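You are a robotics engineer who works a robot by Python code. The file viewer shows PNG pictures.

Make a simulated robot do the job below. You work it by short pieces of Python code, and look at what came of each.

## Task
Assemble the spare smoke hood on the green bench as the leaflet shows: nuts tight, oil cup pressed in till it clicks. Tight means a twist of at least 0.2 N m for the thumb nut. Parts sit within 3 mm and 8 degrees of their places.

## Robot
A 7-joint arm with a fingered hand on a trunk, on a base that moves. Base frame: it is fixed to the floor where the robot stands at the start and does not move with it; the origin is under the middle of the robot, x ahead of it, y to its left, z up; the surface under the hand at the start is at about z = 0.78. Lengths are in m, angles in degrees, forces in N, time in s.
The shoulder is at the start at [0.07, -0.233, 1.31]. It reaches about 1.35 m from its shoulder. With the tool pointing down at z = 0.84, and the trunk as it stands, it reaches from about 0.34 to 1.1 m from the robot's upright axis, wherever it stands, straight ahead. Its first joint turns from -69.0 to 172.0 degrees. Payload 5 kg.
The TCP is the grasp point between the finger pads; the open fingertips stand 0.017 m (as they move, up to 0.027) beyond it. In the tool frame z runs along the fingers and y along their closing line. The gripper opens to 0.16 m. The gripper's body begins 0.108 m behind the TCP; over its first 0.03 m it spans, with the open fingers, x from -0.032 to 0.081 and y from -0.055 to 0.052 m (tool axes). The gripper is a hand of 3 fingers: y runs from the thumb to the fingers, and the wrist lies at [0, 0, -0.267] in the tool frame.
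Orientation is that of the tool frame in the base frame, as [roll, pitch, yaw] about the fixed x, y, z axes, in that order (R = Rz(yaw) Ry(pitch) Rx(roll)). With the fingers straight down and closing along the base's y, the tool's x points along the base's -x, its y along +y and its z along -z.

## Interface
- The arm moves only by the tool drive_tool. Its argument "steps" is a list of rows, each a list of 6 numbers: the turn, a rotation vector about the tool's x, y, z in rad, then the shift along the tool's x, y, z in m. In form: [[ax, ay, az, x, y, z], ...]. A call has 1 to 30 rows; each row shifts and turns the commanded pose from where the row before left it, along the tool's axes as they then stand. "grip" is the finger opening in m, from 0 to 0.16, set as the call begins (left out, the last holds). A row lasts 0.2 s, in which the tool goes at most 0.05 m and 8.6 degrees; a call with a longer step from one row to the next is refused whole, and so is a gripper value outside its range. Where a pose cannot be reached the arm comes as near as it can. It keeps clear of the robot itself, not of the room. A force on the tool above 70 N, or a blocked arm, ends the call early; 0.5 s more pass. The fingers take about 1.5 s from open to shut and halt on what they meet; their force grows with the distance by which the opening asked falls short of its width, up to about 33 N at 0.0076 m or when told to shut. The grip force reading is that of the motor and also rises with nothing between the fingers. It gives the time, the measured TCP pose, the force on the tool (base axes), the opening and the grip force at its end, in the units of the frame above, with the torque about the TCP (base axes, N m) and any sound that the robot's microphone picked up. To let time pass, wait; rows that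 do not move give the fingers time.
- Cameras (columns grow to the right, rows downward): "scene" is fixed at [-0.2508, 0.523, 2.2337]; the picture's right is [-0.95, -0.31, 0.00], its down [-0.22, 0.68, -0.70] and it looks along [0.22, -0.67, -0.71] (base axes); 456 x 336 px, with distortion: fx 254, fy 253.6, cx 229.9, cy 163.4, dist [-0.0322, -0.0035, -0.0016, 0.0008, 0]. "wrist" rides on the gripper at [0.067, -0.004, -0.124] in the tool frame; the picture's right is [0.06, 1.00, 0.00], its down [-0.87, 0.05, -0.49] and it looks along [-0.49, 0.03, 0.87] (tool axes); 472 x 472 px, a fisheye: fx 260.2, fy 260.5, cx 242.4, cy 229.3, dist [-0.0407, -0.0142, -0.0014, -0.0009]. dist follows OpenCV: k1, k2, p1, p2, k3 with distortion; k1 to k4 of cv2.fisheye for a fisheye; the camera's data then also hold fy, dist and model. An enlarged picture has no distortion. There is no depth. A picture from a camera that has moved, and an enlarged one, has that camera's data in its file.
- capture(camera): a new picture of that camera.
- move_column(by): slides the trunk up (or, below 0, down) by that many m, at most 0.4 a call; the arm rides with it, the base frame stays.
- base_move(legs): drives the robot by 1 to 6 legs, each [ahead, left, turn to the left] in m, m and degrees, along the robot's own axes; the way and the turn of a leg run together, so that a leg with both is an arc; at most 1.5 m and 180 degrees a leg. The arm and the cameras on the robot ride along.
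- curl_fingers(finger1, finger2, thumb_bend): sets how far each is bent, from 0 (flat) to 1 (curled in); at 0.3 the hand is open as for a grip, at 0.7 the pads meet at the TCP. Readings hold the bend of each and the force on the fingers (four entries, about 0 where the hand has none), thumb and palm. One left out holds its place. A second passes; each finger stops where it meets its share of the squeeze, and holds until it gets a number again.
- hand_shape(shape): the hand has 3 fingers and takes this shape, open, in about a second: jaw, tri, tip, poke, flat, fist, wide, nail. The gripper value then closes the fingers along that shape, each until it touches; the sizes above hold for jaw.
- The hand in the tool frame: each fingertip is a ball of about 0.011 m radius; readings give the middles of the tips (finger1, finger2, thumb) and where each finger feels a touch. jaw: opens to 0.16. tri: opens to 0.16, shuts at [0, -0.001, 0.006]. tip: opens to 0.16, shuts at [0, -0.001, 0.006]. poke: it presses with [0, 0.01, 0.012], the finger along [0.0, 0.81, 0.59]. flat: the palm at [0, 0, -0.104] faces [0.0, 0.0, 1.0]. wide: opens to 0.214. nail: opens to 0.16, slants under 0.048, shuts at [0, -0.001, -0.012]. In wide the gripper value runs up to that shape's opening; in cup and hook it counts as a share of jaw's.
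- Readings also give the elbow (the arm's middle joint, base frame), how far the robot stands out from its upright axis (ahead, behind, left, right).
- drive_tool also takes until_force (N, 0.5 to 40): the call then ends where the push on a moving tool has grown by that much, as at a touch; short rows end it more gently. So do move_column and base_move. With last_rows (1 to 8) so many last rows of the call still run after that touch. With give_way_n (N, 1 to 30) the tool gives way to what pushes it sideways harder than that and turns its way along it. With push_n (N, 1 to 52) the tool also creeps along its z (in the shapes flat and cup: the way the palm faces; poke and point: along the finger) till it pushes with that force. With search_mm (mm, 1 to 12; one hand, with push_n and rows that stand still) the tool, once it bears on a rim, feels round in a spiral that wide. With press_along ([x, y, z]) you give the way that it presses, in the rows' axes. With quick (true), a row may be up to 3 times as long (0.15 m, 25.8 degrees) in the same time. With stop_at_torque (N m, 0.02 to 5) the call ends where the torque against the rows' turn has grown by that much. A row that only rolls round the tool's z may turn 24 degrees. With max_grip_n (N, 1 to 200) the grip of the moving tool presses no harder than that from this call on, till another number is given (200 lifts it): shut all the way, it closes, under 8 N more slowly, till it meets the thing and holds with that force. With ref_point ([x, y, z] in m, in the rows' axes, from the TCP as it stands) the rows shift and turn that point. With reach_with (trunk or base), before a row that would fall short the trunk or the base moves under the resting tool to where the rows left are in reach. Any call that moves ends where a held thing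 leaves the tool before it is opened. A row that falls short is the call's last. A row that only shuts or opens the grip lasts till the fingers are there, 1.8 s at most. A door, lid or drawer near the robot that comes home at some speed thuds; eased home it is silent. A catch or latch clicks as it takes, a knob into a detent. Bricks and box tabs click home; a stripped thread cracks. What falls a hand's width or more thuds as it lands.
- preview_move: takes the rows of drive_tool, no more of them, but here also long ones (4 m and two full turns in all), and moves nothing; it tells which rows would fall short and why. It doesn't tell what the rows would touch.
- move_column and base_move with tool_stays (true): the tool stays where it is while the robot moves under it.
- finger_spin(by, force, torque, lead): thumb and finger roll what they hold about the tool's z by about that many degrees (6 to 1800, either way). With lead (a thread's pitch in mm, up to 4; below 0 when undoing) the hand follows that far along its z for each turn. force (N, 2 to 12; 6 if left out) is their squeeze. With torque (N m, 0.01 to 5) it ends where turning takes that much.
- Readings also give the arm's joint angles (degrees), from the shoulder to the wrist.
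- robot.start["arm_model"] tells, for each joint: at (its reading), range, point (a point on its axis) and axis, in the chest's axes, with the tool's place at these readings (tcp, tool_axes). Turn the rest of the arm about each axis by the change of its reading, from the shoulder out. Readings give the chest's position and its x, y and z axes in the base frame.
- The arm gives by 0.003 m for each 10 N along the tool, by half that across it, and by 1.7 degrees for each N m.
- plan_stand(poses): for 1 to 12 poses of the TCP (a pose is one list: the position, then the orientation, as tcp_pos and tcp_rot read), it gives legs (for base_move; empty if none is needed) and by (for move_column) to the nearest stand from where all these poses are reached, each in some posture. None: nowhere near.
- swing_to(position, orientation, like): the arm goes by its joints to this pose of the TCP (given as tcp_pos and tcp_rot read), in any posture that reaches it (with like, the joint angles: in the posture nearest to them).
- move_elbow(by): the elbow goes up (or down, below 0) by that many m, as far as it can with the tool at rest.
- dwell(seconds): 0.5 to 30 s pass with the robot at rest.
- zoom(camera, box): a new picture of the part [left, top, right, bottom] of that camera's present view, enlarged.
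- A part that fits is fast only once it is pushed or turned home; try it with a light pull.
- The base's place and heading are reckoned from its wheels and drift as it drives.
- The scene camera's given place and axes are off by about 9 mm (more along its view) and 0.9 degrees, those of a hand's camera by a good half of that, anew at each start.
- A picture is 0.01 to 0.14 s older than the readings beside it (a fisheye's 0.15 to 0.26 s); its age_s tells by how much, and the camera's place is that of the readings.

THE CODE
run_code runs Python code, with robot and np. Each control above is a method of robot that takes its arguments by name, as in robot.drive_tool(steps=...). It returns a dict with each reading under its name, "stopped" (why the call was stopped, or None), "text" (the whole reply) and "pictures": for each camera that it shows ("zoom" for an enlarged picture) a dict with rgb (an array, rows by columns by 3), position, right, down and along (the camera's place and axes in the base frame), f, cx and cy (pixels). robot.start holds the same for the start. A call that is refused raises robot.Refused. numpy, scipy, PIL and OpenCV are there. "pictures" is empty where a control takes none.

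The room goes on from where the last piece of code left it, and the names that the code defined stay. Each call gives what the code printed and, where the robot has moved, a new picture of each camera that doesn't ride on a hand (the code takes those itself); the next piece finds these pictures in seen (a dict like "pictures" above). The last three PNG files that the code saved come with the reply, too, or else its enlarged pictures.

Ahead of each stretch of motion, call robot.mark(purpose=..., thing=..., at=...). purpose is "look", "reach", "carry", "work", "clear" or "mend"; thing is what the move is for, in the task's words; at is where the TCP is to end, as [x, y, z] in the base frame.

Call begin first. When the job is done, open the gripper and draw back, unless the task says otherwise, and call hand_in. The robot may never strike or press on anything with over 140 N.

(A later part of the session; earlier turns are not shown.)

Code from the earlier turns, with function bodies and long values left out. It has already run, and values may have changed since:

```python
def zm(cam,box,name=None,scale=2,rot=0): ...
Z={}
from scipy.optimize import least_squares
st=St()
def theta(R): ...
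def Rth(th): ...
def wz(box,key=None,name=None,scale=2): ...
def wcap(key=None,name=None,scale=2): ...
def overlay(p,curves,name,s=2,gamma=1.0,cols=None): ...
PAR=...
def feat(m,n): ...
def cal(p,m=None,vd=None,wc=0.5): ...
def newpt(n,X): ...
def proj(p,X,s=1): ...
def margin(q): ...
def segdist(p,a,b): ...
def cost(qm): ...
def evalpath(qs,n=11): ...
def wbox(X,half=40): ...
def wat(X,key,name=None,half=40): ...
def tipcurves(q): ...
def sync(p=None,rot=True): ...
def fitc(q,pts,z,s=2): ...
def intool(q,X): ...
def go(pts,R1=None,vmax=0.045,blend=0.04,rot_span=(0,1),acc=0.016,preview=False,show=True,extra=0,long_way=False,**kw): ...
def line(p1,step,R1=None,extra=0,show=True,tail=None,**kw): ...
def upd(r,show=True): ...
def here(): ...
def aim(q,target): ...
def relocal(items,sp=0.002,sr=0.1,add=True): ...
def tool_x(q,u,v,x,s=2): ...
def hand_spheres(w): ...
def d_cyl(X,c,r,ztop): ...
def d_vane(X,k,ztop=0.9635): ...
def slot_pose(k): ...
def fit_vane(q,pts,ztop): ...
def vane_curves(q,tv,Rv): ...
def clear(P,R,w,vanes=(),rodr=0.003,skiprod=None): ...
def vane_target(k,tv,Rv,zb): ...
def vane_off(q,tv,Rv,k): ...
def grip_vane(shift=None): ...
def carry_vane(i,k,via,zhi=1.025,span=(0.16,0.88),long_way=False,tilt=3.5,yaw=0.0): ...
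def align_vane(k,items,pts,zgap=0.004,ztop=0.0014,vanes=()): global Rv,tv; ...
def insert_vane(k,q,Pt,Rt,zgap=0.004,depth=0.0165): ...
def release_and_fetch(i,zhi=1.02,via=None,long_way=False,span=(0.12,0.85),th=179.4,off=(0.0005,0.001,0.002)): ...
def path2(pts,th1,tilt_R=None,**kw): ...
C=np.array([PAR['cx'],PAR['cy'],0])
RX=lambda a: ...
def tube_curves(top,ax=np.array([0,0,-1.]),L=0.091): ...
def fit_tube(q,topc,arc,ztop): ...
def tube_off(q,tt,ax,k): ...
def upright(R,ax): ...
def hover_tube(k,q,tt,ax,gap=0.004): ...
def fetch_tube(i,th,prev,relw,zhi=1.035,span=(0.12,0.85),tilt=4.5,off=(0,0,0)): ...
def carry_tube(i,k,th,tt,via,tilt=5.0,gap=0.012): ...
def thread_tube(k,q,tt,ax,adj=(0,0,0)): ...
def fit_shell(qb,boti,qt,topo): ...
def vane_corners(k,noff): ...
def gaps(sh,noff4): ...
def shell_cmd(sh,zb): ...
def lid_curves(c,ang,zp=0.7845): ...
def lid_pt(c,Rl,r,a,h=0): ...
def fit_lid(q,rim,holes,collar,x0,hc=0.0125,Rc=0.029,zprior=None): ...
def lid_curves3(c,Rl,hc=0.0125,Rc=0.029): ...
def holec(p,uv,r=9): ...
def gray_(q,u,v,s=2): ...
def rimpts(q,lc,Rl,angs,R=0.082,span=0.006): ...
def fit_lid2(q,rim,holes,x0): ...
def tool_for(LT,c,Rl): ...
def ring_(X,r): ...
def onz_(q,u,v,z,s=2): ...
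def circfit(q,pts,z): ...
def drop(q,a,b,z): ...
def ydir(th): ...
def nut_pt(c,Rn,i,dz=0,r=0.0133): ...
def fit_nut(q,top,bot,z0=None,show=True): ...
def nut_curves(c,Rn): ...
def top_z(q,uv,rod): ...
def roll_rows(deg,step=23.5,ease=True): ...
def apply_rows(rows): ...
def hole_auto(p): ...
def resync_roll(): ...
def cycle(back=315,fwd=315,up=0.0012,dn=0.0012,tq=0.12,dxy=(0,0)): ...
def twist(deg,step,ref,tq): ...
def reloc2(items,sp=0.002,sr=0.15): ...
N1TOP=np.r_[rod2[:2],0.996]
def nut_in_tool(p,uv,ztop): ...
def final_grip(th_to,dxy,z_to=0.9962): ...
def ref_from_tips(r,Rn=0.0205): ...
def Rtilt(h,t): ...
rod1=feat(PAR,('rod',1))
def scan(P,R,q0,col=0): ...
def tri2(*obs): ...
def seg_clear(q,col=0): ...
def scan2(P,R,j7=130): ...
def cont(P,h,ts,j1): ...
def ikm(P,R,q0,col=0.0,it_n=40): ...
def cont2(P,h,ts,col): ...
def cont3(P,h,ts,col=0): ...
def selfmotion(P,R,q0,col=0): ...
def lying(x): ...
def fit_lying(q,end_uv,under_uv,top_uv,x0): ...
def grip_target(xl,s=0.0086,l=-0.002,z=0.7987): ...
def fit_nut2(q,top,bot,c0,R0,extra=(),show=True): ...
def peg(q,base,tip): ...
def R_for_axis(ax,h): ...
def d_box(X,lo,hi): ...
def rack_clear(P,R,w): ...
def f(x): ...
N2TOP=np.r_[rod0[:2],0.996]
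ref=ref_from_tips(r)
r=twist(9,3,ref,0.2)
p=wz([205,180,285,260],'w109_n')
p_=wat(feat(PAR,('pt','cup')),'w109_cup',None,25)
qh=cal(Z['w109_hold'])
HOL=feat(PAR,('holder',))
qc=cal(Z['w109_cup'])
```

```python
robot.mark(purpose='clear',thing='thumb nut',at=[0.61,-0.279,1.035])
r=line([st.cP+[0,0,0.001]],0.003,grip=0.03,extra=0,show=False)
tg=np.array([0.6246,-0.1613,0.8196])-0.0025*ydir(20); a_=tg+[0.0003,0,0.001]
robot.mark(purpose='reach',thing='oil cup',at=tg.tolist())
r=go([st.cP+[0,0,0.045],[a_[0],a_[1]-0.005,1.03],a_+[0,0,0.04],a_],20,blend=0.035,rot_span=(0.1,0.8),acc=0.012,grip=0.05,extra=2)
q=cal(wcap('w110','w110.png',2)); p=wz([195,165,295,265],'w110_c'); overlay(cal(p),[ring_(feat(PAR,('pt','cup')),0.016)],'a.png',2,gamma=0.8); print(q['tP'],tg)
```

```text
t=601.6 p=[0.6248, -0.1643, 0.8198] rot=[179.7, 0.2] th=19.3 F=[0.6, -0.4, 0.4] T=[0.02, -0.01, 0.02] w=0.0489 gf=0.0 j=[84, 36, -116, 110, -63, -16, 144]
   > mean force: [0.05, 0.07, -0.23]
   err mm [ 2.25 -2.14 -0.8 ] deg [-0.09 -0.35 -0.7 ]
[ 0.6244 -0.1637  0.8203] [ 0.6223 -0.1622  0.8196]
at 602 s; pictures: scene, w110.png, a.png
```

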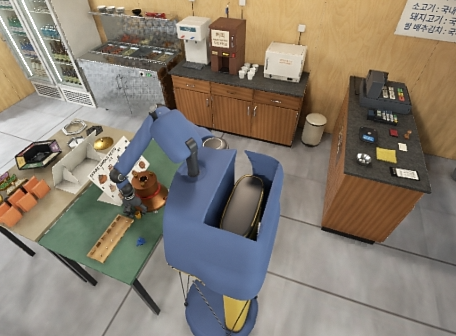

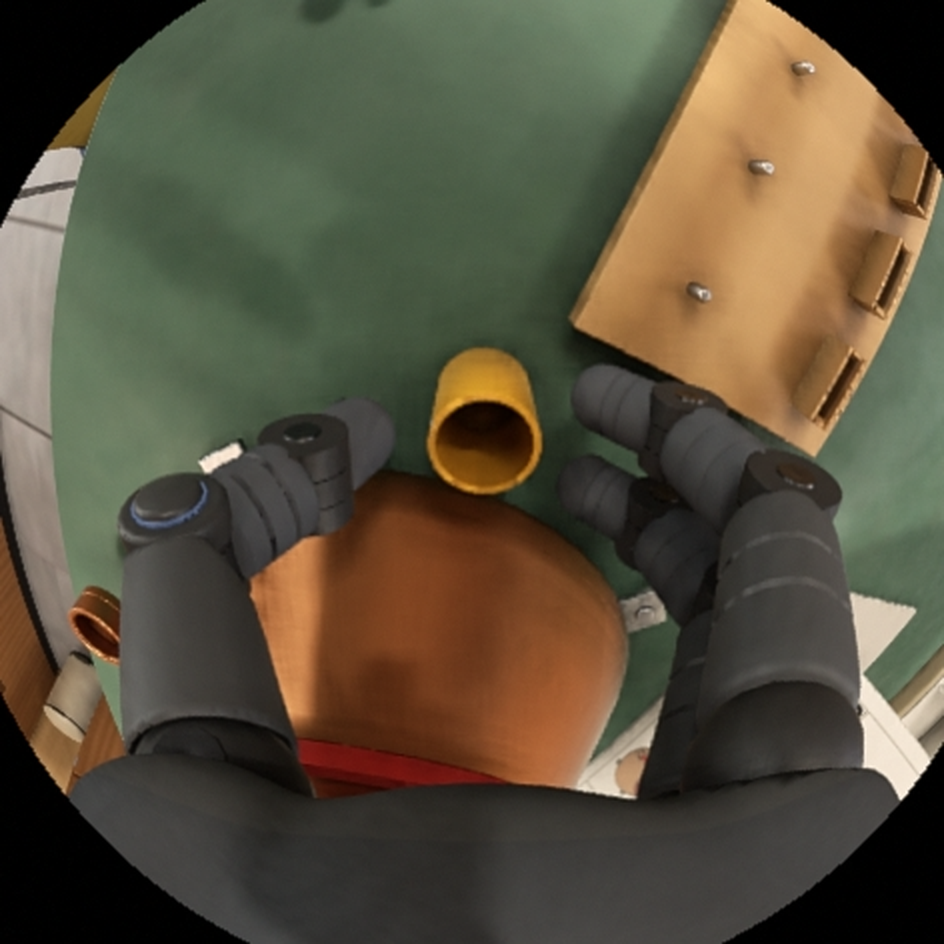

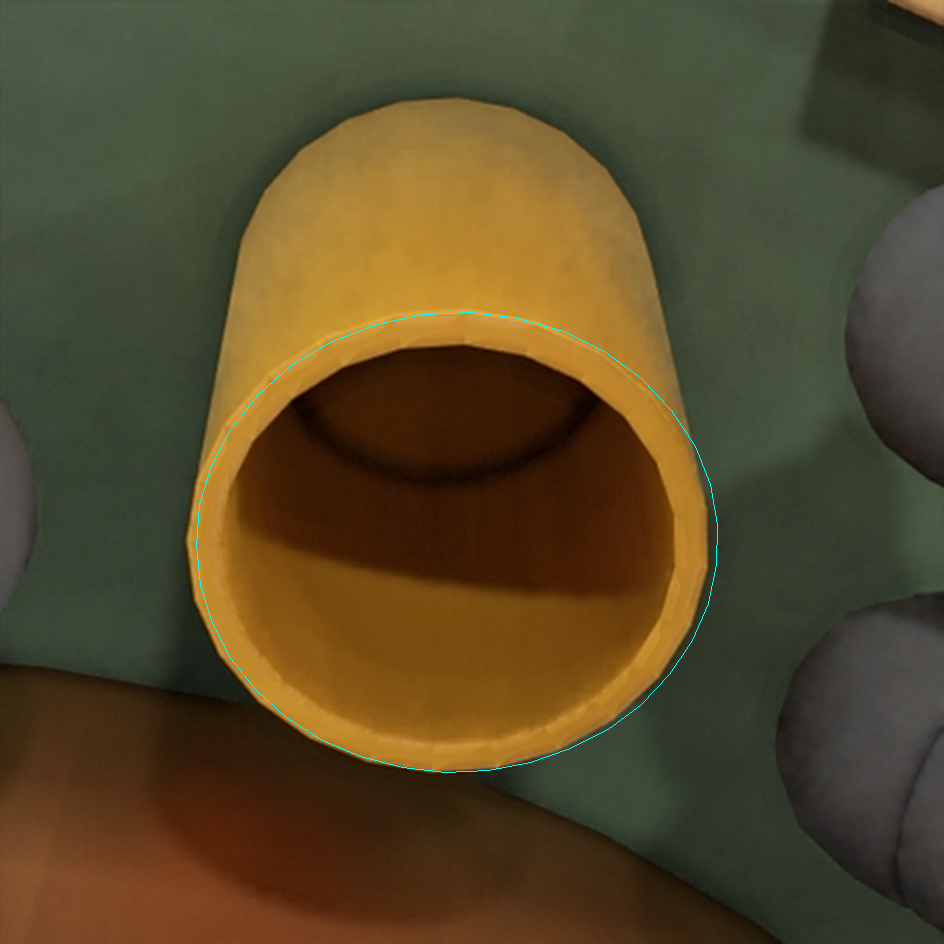

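```python
qc=cal(p); cc,rc=circfit(qc,[(187,540),(707,560),(450,310),(440,771),(265,380),(630,375),(250,700),(640,695)],0.8216); ctc=qc['tR'].T@(cc-qc['tP']); print(cc,rc,ctc)
r=line([st.cP+st.cR@np.array([ctc[0]*0.85,(ctc[1]-0.0027)*0.85,0])],0.003)
r=upd(robot.drive_tool(steps=[[0]*6]*2,grip=0.0,max_grip_n=12)); print(r['fingertips'],r['finger forces'])
if r['finger_force']<8: r=upd(robot.drive_tool(steps=[[0]*6]*2))
Rg=Rth(89); tg=HOL+[0,0,0.007]-Rg@np.array([0,0.0027,0.040]); print(tg)
a_=tg+np.array([-0.0005,0.001,0.001])
robot.mark(purpose='carry',thing='oil cup',at=(tg-[0,0,0.019]).tolist())
arc=[np.r_[C[:2]+0.172*ydir(a)[:2],z] for a,z in((115,0.885),(140,0.892),(165,0.892))]
r=go([st.cP+[0,0,0.045]]+arc+[a_],Rg,blend=0.03,rot_span=(0.15,0.92),acc=0.010,vmax=0.035,extra=2)
print(r['fingertips'],r['finger forces'])
q=cal(wcap('w111','w111.png',2)); p=wz([190,140,300,260],'w111_c'); overlay(cal(p),[ring_(HOL,0.0205)],'a.png',2,gamma=0.8); print(q['tP'])
```

```text
[ 0.6239 -0.1612  0.8216] 0.01602046264990588 [ 0.0026  0.0004 -0.0013]
t=602.0 p=[0.6226, -0.1599, 0.8198] rot=[179.7, 0.2] th=19.3 F=[0.7, -0.2, -0.3] T=[0.01, -0.02, -0.02] w=0.0489 gf=0.0 j=[83, 35, -116, 111, -63, -16, 144]
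   err mm [ 2.61  0.84 -0.8 ] deg [-0.09 -0.35 -0.7 ]
t=603.7 p=[0.6226, -0.1602, 0.8196] rot=[179.7, 0.2] th=19.3 F=[-0.3, -0.3, -0.3] T=[0.02, 0.02, -0.05] w=0.0213 gf=8.8 j=[83, 35, -116, 111, -63, -16, 144]
   > mean force: [-0.03, 0.0, 0.22]
   > touch: [[0.0094, 0.014, 0.006], [-0.0104, 0.0143, 0.0057], [-0.0006, -0.0138, 0.0048]]
[[0.0154, 0.0202, 0.0057], [-0.0147, 0.0214, 0.0076], [0.0004, -0.0236, 0.0047]] [3.3, 3.9, 0.0, 0.0, 7.6, 0.1]
[ 0.4851 -0.3305  0.8776]
t=607.3 p=[0.4832, -0.3279, 0.8779] rot=[-180.0, 0.2] th=87.8 F=[-0.4, -0.3, -0.1] T=[0.01, 0.01, -0.01] w=0.0213 gf=11.8 j=[91, 58, -125, 130, -62, -21, 69]
   > mean force: [0.22, -0.11, -0.1]
   > touch: [[0.01, 0.0142, 0.0064], [-0.01, 0.0146, 0.0065], [-0.0005, -0.014, 0.0047]]
   err mm [-1.39  1.64 -0.74] deg [-0.01 -0.2  -1.2 ]
[[0.0154, 0.0202, 0.0057], [-0.0151, 0.0203, 0.0066], [-0.0003, -0.023, 0.0048]] [5.3, 5.8, 0.0, 0.1, 11.0, 0.0]
[ 0.4826 -0.3267  0.8776]
at 607 s; pictures: scene, w111.png, a.png
```

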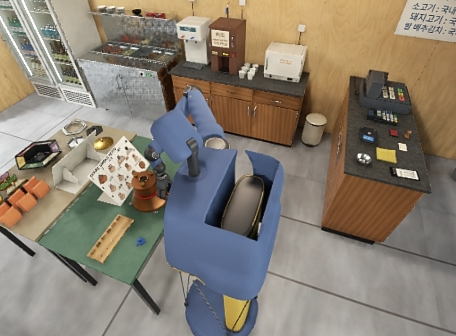

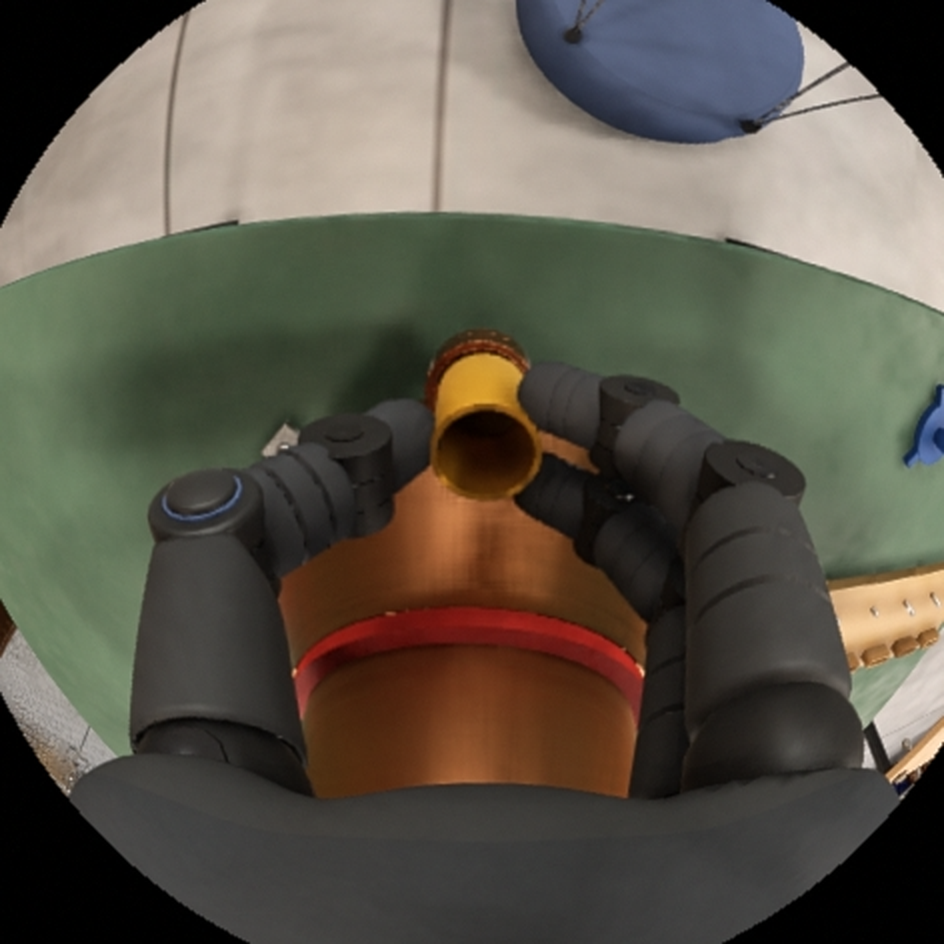

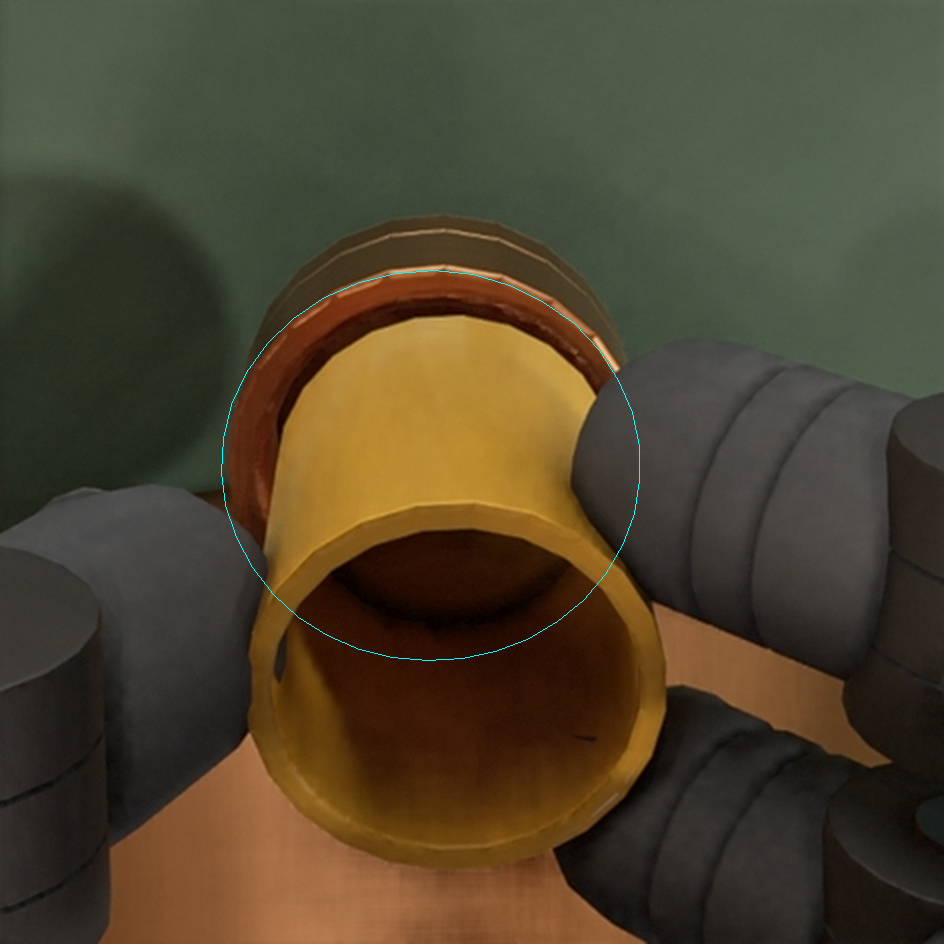

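```python
qc=cal(Z['w111_c'])
def fit_cyl(q,top,bot,x0,R=0.016,H_=0.0408):
    def f(x):
        c=x[:3]; n=np.array([x[3],x[4],1.]); n/=np.linalg.norm(n); r=[]
        for pts,cc in((top,c),(bot,c-n*H_)):
            for uv in pts:
                o,d=gray_(q,*uv,2); X=o+d*((cc-o)@n)/(d@n); r.append((np.linalg.norm(X-cc)-R)/0.00012)
        return np.r_[r,x[3]/0.08,x[4]/0.08,(x[2]-x0[2])/0.001]
    s=least_squares(f,x0,x_scale=[1e-3]*3+[0.02]*2); n=np.array([s.x[3],s.x[4],1.]); n/=np.linalg.norm(n)
    print('top',np.round(s.x[:3],4),'axis',np.round(n,3),'res',np.round(s.fun,1)); return s.x[:3],n
topc=[(250,650),(248,715),(270,768),(300,812),(350,845),(405,864),(470,868),(530,858),(620,795),(655,745),(667,690),(660,640),(475,503),(420,505),(365,517),(530,512),(315,545),(280,585)]
botc=[(283,425),(305,380),(335,350),(380,325),(425,316),(470,316),(515,328),(555,352),(588,385)]
cc,nc=fit_cyl(qc,topc,botc,[*(qc['tP']+[0,0.002,0.002]),0,0])
hc,hr=circfit(qc,[(228,470),(235,415),(258,365),(292,320),(336,288),(388,270),(444,265),(500,275),(553,298),(596,335),(620,372),(240,530)],HOL[2]); print(hc,hr)
foot=cc-nc*0.0408; print('foot-holder',np.round((foot-hc)*1000,2),'top-holder',np.round((cc-hc)*1000,2))
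overlay(qc,[ring_(cc,0.016),ring_(foot,0.016),ring_(hc,hr)],'a.png',2,gamma=0.8)
```

```text
top [ 0.4828 -0.3257  0.8787] axis [0.011 0.021 1.   ] res [-0.8 -0.9 -2.4  0.5 -0.1  0.3  0.2  1.8 -1.5  0.5  0.1 -0.9 -1.2 -0.8  1.6 -0.3  2.1 -0.2 -0.9  0.8  0.9  0.8 -0.6 -0.3 -0.2 -0.6  0.4  0.1  0.3
 -1. ]
[ 0.4845 -0.3273  0.8306] 0.02034686285981535
foot-holder [-2.17  0.72  7.24] top-holder [-1.73  1.6  48.03]
at 607 s; pictures: a.png
```

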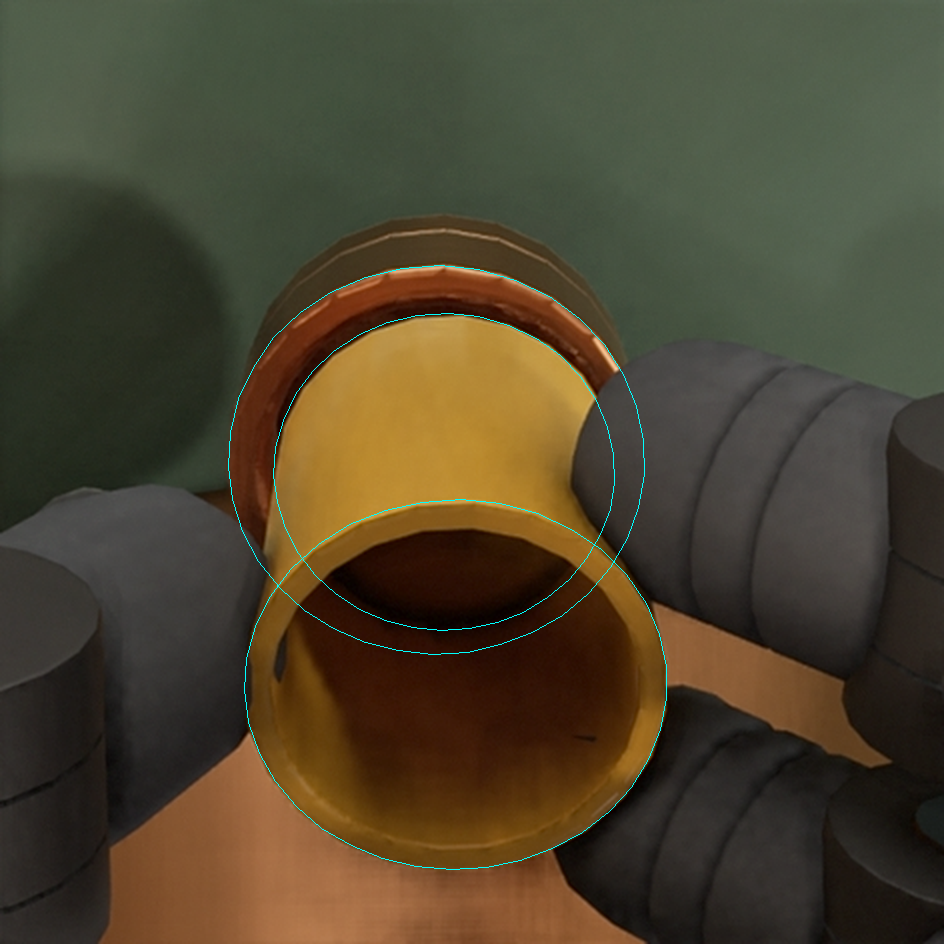

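```python
P0=st.P.copy(); d=np.array([0.0017,-0.0007,0])
r=line([st.cP+d+[0,0,-0.004],st.cP+d+[0,0,-0.022]],[0.002,0.0025],until_force=5)
print(r['finger forces'],'foot now',np.round((foot+st.P-P0-hc)*1000,2))
q=cal(wcap('w112')); p=wz([190,140,300,260],'w112_c'); overlay(cal(p),[],'a.png',2,gamma=0.8)
```

```text
t=610.0 p=[0.4864, -0.3307, 0.859] rot=[179.9, 0.3] th=87.6 F=[0.4, 2.7, 1.4] T=[0.06, -0.01, 0.03] w=0.0212 gf=11.8 j=[90, 58, -125, 129, -61, -22, 67]
   > touch: [[0.0101, 0.014, 0.0063], [-0.0104, 0.014, 0.0058], [-0.001, -0.0145, 0.0054]]
   > heard: snap
   > stopped in row 11: touch
   err mm [ 0.11 -0.46 -0.  ] deg [ 0.09 -0.3  -1.4 ]
[6.4, 7.5, 0.0, 0.0, 10.7, 0.0] foot now [  1.03  -2.08 -11.66]
at 610 s; pictures: scene, a.png
```

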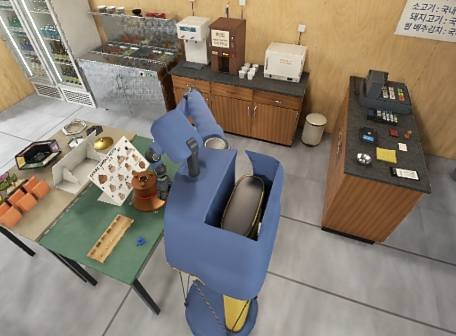

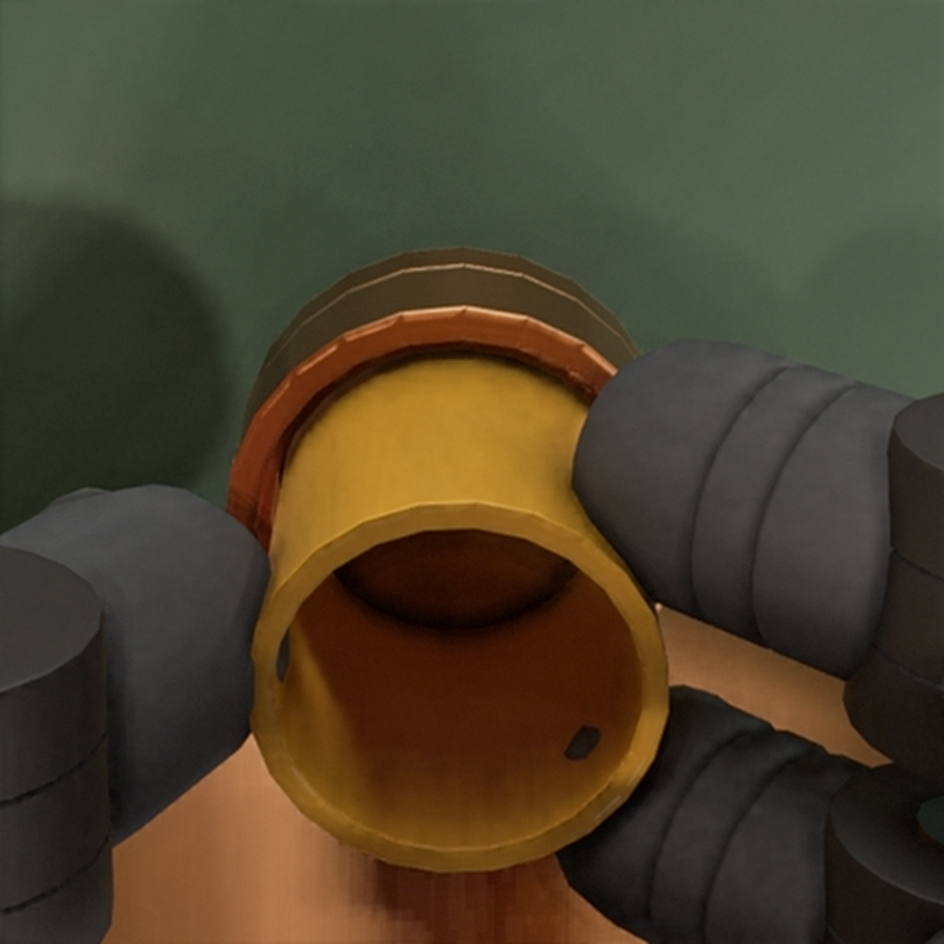

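```python
robot.mark(purpose='work',thing='oil cup',at=[0.486,-0.330,0.858])
z0=st.P[2]
r=line([st.cP+[0,0.0003,-0.005]],0.00125,until_force=7); print(r['finger forces'],st.P[2]-z0)
q=cal(wcap('w113')); p=wz([190,140,300,260],'w113_c'); overlay(cal(p),[],'a.png',2,gamma=0.8)
qa=cal(Z['w87_cap'])
print('knob top',circfit(qa,[(400,555),(522,570),(455,490),(470,636),(420,505),(505,620)],0.8131))
for z in(0.786,0.788):
    dc,dr=circfit(qa,[(349,500),(400,365),(500,330),(600,352),(690,440),(735,620),(700,730),(600,790),(480,755),(390,650)],z); print('disc',dc,dr)
    for a,b in(((273,324),(254,373)),((800,417),(823,473)),((538,878),(584,882))):
        A1,B1=onz_(qa,*a,z),onz_(qa,*b,z); m=(A1+B1)/2-dc; print('   lug',round(np.degrees(np.arctan2(m[1],m[0])),1),round(np.linalg.norm(m),4),round(np.linalg.norm(A1-B1),4))
qb=cal(Z['w79_cap']); print('disc h',drop(qb,(541,180),(520,118),0.788),drop(qb,(598,183),(580,122),0.788))
print(tri2((qa,(461,563)),(qb,(532,689))))
qk=cal(Z['w103_col']); ZC=0.9838
kc,kr=circfit(qk,[(412,175),(540,172),(690,262),(790,430),(811,538),(791,653),(650,825),(500,853),(376,818),(291,750),(200,610),(185,440),(240,300),(306,225)],ZC); print('collar',kc,kr)
print('bore',circfit(qk,[(428,236),(548,238),(675,315),(750,450),(762,540),(748,637),(640,778),(500,817),(391,782),(316,722),(240,595),(228,450),(280,320),(335,276)],ZC))
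for pts in(((412,175),(306,225),(428,236),(335,276)),((811,538),(791,653),(762,540),(748,637)),((376,818),(291,750),(391,782),(316,722))):
    X=np.array([onz_(qk,*uv,ZC) for uv in pts]); m=X.mean(0)-kc; print('notch',round(np.degrees(np.arctan2(m[1],m[0])),1),np.linalg.norm(X[0]-X[1]).round(4),np.linalg.norm(X[2]-X[3]).round(4))
```

```text
t=611.4 p=[0.4866, -0.3305, 0.8588] rot=[-180.0, 0.2] th=87.6 F=[-1.1, -0.4, 2.8] T=[0.08, 0.0, -0.01] w=0.0213 gf=11.9 j=[89, 58, -125, 129, -61, -22, 67]
   > touch: [[0.0104, 0.0138, 0.0063], [-0.0092, 0.0135, 0.0065], [-0.001, -0.0137, 0.0061]]
   > stopped in row 4: touch
   err mm [ 0.31 -0.27 -0.02] deg [-0.01 -0.2  -1.4 ]
[6.8, 6.9, 0.0, 0.1, 11.9, 0.1] -0.00019999999999997797
knob top (array([ 0.5115, -0.0096,  0.8131]), np.float64(0.006047007431747493))
disc [ 0.5111 -0.0093  0.786 ] 0.023571736023156823
   lug -165.2 0.0355 0.0055
   lug 74.1 0.0358 0.0058
   lug -45.0 0.036 0.0063
disc [ 0.5116 -0.0089  0.788 ] 0.023270377526894818
   lug -165.2 0.035 0.0055
   lug 74.1 0.0353 0.0057
   lug -45.0 0.0355 0.0062
disc h 0.007329864516240736 0.0070798163065664
[ 0.5115 -0.0092  0.8122]
collar [ 0.6378 -0.3305  0.9838] 0.02908359846278265
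bore (array([ 0.638 , -0.3304,  0.9838]), np.float64(0.02496875446244201))
notch -61.9 0.0101 0.0089
notch 178.3 0.0103 0.0086
notch 58.2 0.0102 0.0089
at 611 s; pictures: scene, a.png
```

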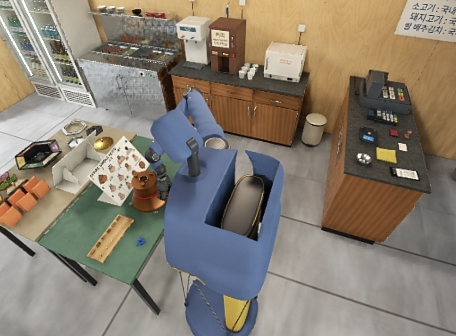

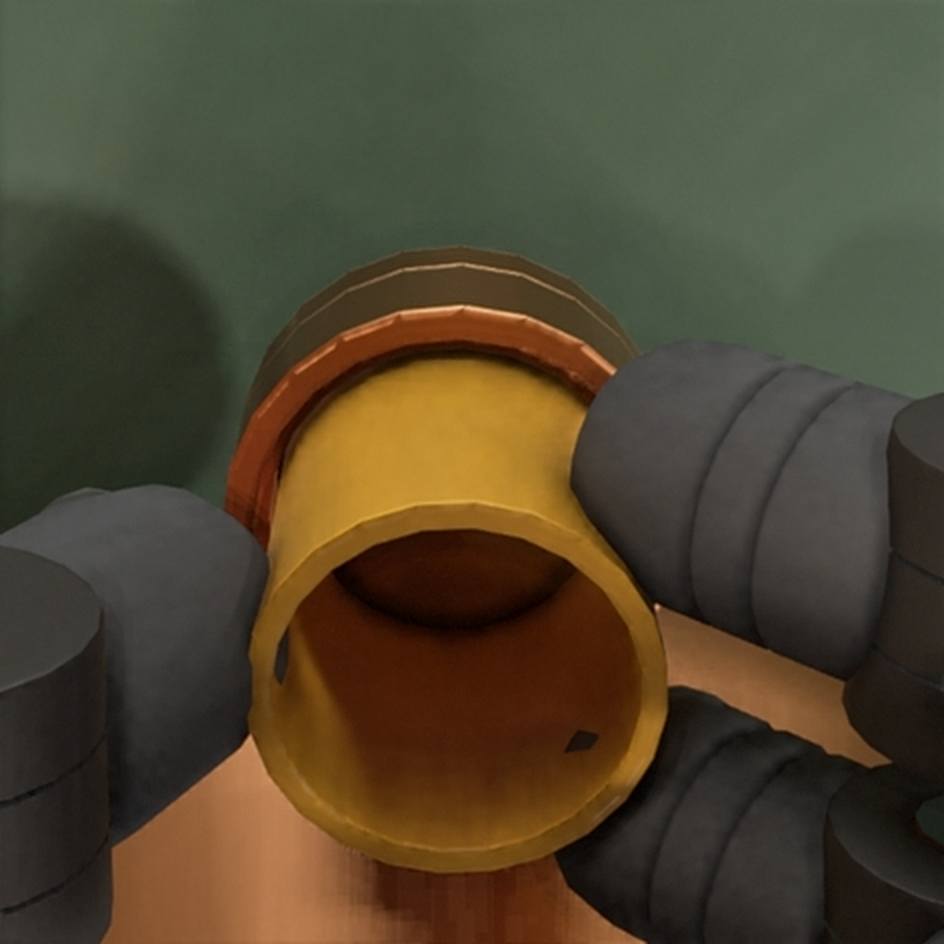

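```python
robot.mark(purpose='clear',thing='oil cup',at=[0.486,-0.33,0.90])
r=line([st.cP+[0,0,0.0008]],0.003,grip=0.04,extra=0,show=False)
CAP=np.array([0.5115,-0.0093,0.8125]); tg=CAP+[0,0,0.0005]-0.005*ydir(104.5); a_=tg+[0.0,-0.0005,0.001]
robot.mark(purpose='reach',thing='blue cap',at=tg.tolist())
r=go([st.cP+[0,0,0.05],[0.495,-0.16,0.905],a_+[0,-0.005,0.06],a_],105.3,blend=0.035,rot_span=(0.15,0.8),acc=0.012,grip=0.036,extra=2)
q=cal(wcap('w114','w114.png',2)); p=wz([170,125,320,275],'w114_c'); overlay(cal(p),[ring_(CAP,0.006)],'a.png',2,gamma=0.8); print(q['tP'],tg)
zm('scene',[125,165,175,215],'s.png',2)
```

```text
t=615.7 p=[0.5186, -0.0137, 0.8158] rot=[-179.8, 0.4] th=104.1 F=[0.0, 1.0, -0.1] T=[0.03, -0.05, 0.03] w=0.0342 gf=0.0 j=[83, 19, -119, 118, -65, -20, 82]
   > mean force: [-0.08, 0.28, -0.36]
   err mm [5.85 0.94 1.8 ] deg [-0.09 -0.44 -1.2 ]
[ 0.5176 -0.0133  0.8151] [ 0.5128 -0.0141  0.813 ]
at 616 s; pictures: scene, w114.png, a.png, s.png
```

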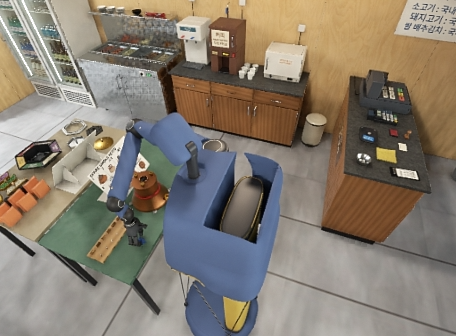

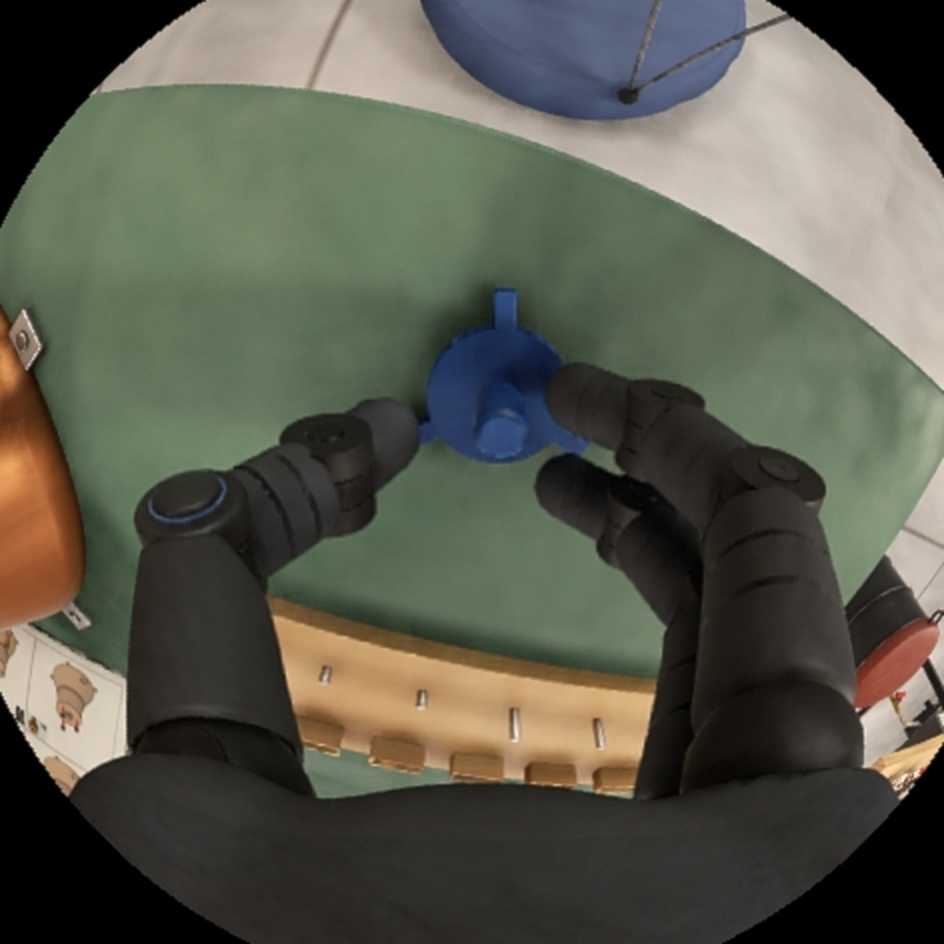

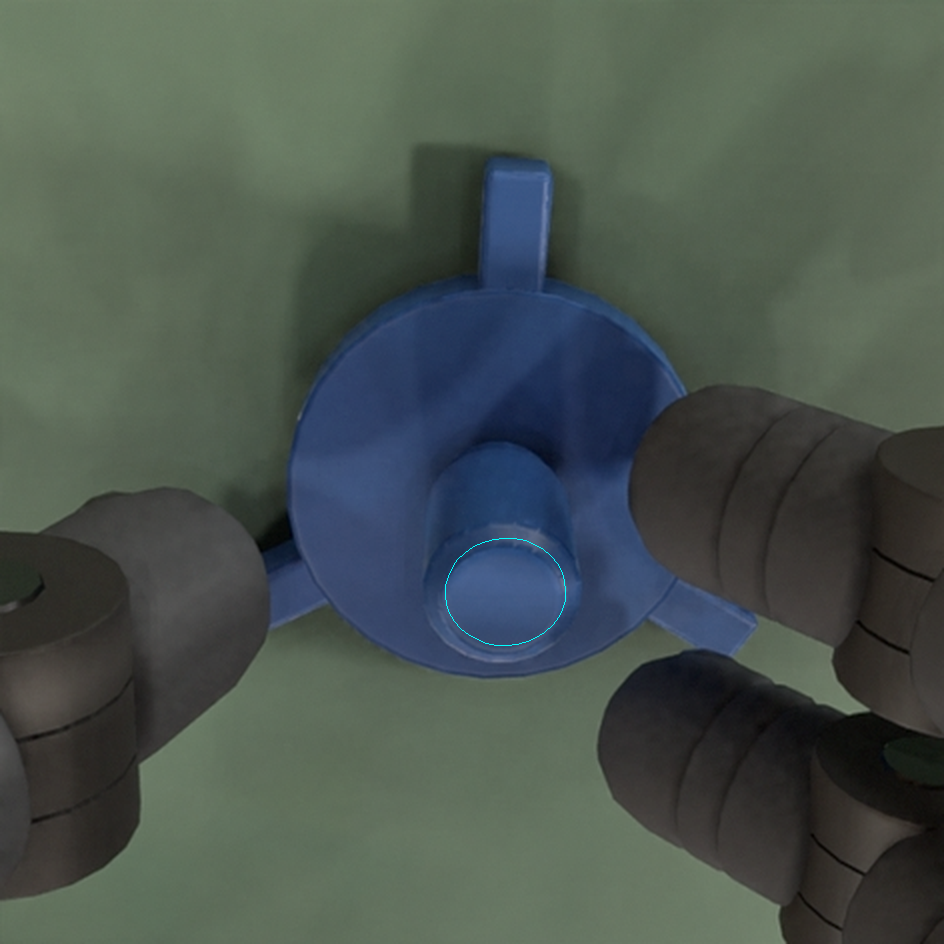

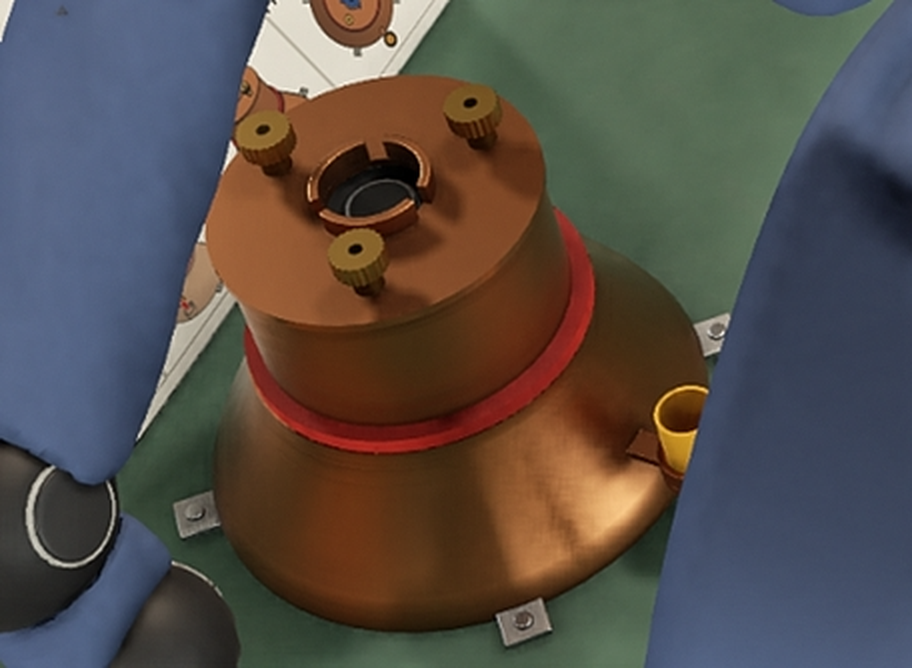

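```python
qc=cal(Z['w114_c']); kt=onz_(qc,503,594,0.8125); ck=qc['tR'].T@(kt-qc['tP']); print(kt,ck)
r=line([st.cP+st.cR@np.array([ck[0]*0.85,ck[1]-0.005,ck[2]*0.9])],0.0025,extra=1)
q=cal(wcap('w115')); print(q['tR'].T@(kt-q['tP']))
r=upd(robot.drive_tool(steps=[[0]*6]*2,grip=0.0,max_grip_n=7)); print(r['fingertips'],r['finger forces'])
if r['finger_force']<5: r=upd(robot.drive_tool(steps=[[0]*6]*2)); print(r['fingertips'],r['finger forces'])
p=wz([170,125,320,275],'w115_c'); overlay(cal(p),[],'a.png',2,gamma=0.8)
```

```text
[ 0.5117 -0.0095  0.8125] [0.0048 0.0051 0.0026]
t=616.6 p=[0.5145, -0.0149, 0.8128] rot=[-179.8, 0.4] th=104.1 F=[0.4, -0.4, 0.2] T=[0.0, 0.02, 0.03] w=0.0342 gf=0.0 j=[83, 19, -119, 118, -65, -21, 82]
   err mm [5.73 0.68 1.1 ] deg [-0.09 -0.44 -1.2 ]
[0.0014 0.005  0.0001]
t=618.4 p=[0.5146, -0.015, 0.8127] rot=[-179.8, 0.4] th=104.1 F=[0.0, 0.4, -0.3] T=[0.01, -0.01, -0.04] w=0.0044 gf=6.9 j=[83, 19, -119, 118, -65, -21, 82]
   > mean force: [0.03, -0.02, 0.06]
   > touch: [[0.0083, 0.0086, 0.0068], [-0.0069, 0.0065, 0.0057], [0.0006, -0.0033, 0.0042]]
[[0.0158, 0.0142, 0.0063], [-0.0155, 0.009, 0.0061], [-0.0004, -0.0112, 0.0042]] [4.1, 2.2, 0.0, 0.0, 5.7, 0.1]
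at 618 s; pictures: scene, a.png
```

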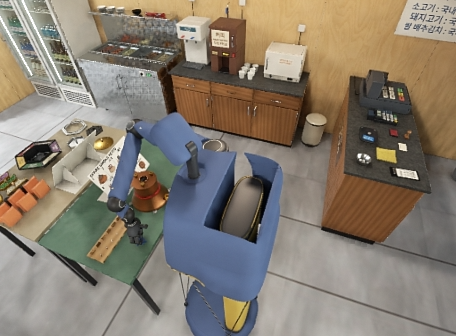

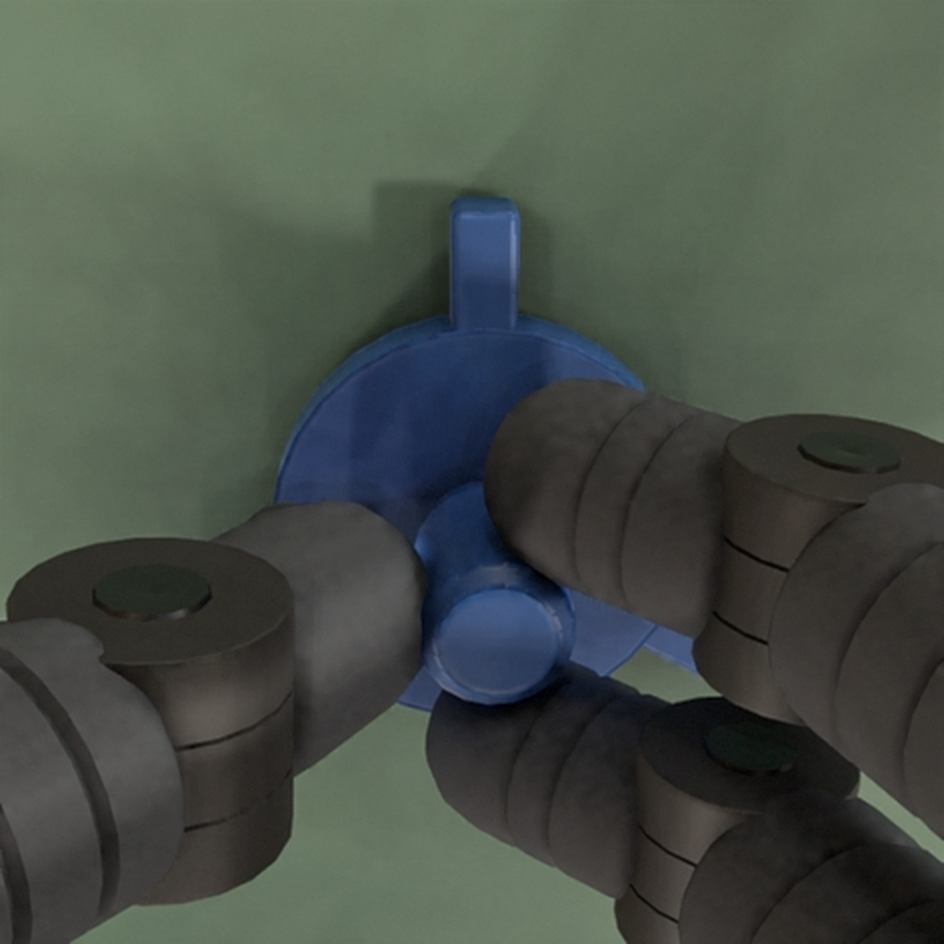

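```python
th_t=theta(st.cR)-16.5+1.5
Rg=Rth(th_t); tg=np.array([0.6376,-0.3304,0.9838+0.007])-Rg@np.array([0.001,0.004,0.0328]); print(tg,th_t)
a_=tg+np.array([-0.003,0.0,0.0])
robot.mark(purpose='carry',thing='blue cap',at=(tg-[0,0,0.0218]).tolist())
r=go([st.cP+[0,0,0.09],[0.55,-0.10,1.02],[0.595,-0.21,1.06],[a_[0]-0.002,a_[1]+0.008,1.058],a_],Rg,blend=0.04,rot_span=(0.15,0.85),acc=0.010,extra=2)
print(r['fingertips'],r['finger forces'])
q=cal(wcap('w116','w116.png',2)); p=wz([170,125,320,275],'w116_c'); overlay(cal(p),[ring_([0.6378,-0.3305,0.9838],0.029)],'a.png',2,gamma=0.8); print(q['tP'])
```

```text
[ 0.6386 -0.3344  1.0236] 90.3
t=622.4 p=[0.6346, -0.3378, 1.0233] rot=[179.9, 0.1] th=89.7 F=[-0.3, -0.2, -1.0] T=[-0.01, -0.02, 0.0] w=0.002 gf=5.7 j=[107, 54, -121, 120, -71, 0, 64]
   > mean force: [-0.1, 0.04, -0.46]
   > touch: [[0.0077, 0.0093, 0.0065], [-0.0069, 0.007, 0.0054], [0.0002, -0.0031, 0.0055]]
   err mm [-1.02 -3.41 -0.3 ] deg [ 0.1 -0.1 -0.6]
[[0.0148, 0.013, 0.0054], [-0.0148, 0.0106, 0.0056], [0.0002, -0.013, 0.0052]] [4.2, 2.1, 0.0, 0.1, 3.8, 0.0]
[ 0.6348 -0.3372  1.0235]
at 622 s; pictures: scene, w116.png, a.png
```

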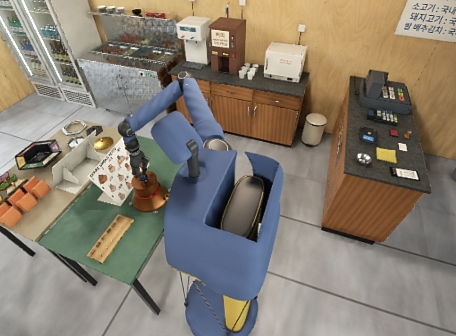

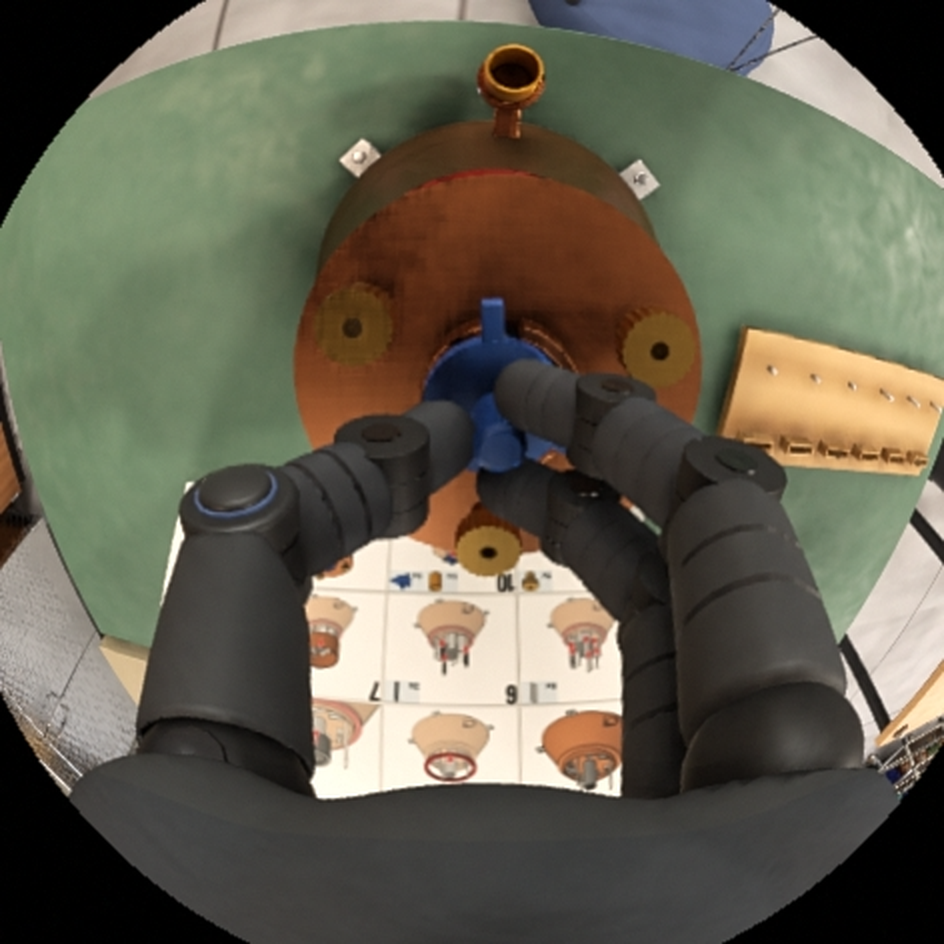

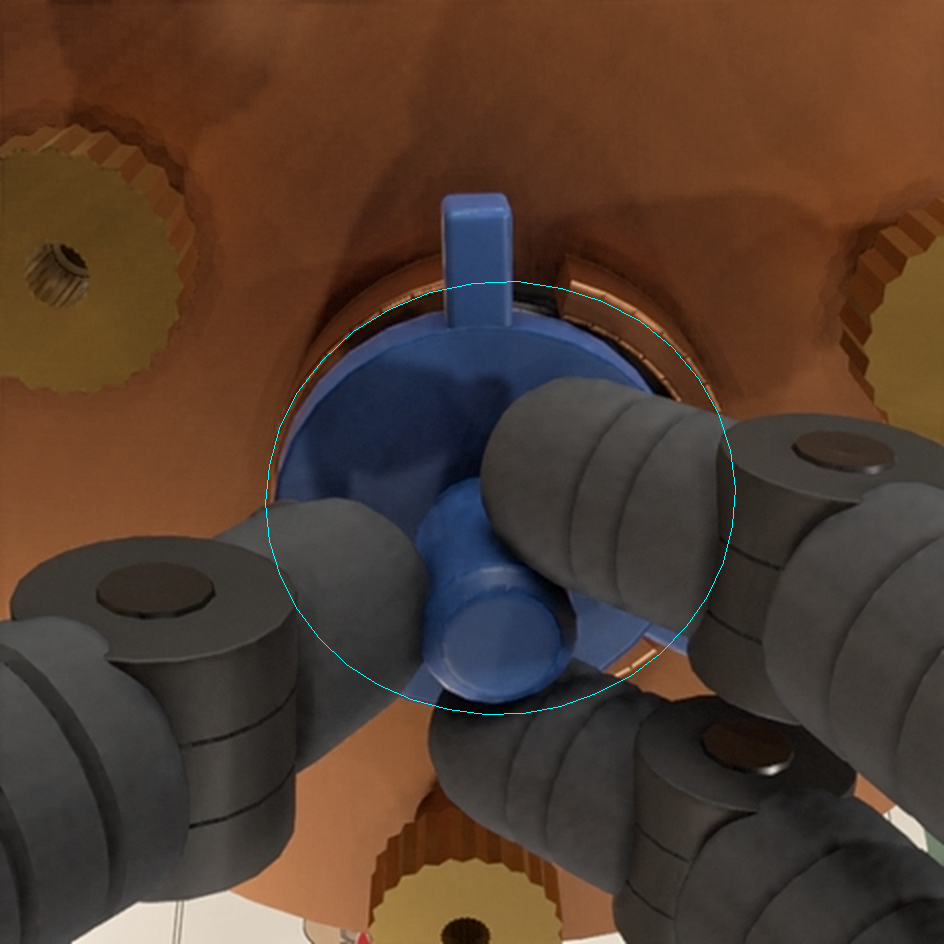

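```python
N3TOP=np.r_[rod1[:2],0.996]
for key,X in(('w116_n3',N3TOP),('w116_n2',N2TOP)):
    p_=wat(X,key,None,25); overlay(cal(p_),[X[None],ring_(X,0.0133)],key+'.png',1,gamma=0.6); print(key,proj(cal(p_),X,2))
p_=wz([205,140,295,230],'w116_lug'); overlay(cal(p_),[],'a.png',2,gamma=0.6)
```

```text
w116_n3 [[442.2875 503.5237]]
w116_n2 [[471.4402 467.8633]]
at 622 s; pictures: w116_n3.png, w116_n2.png, a.png
```

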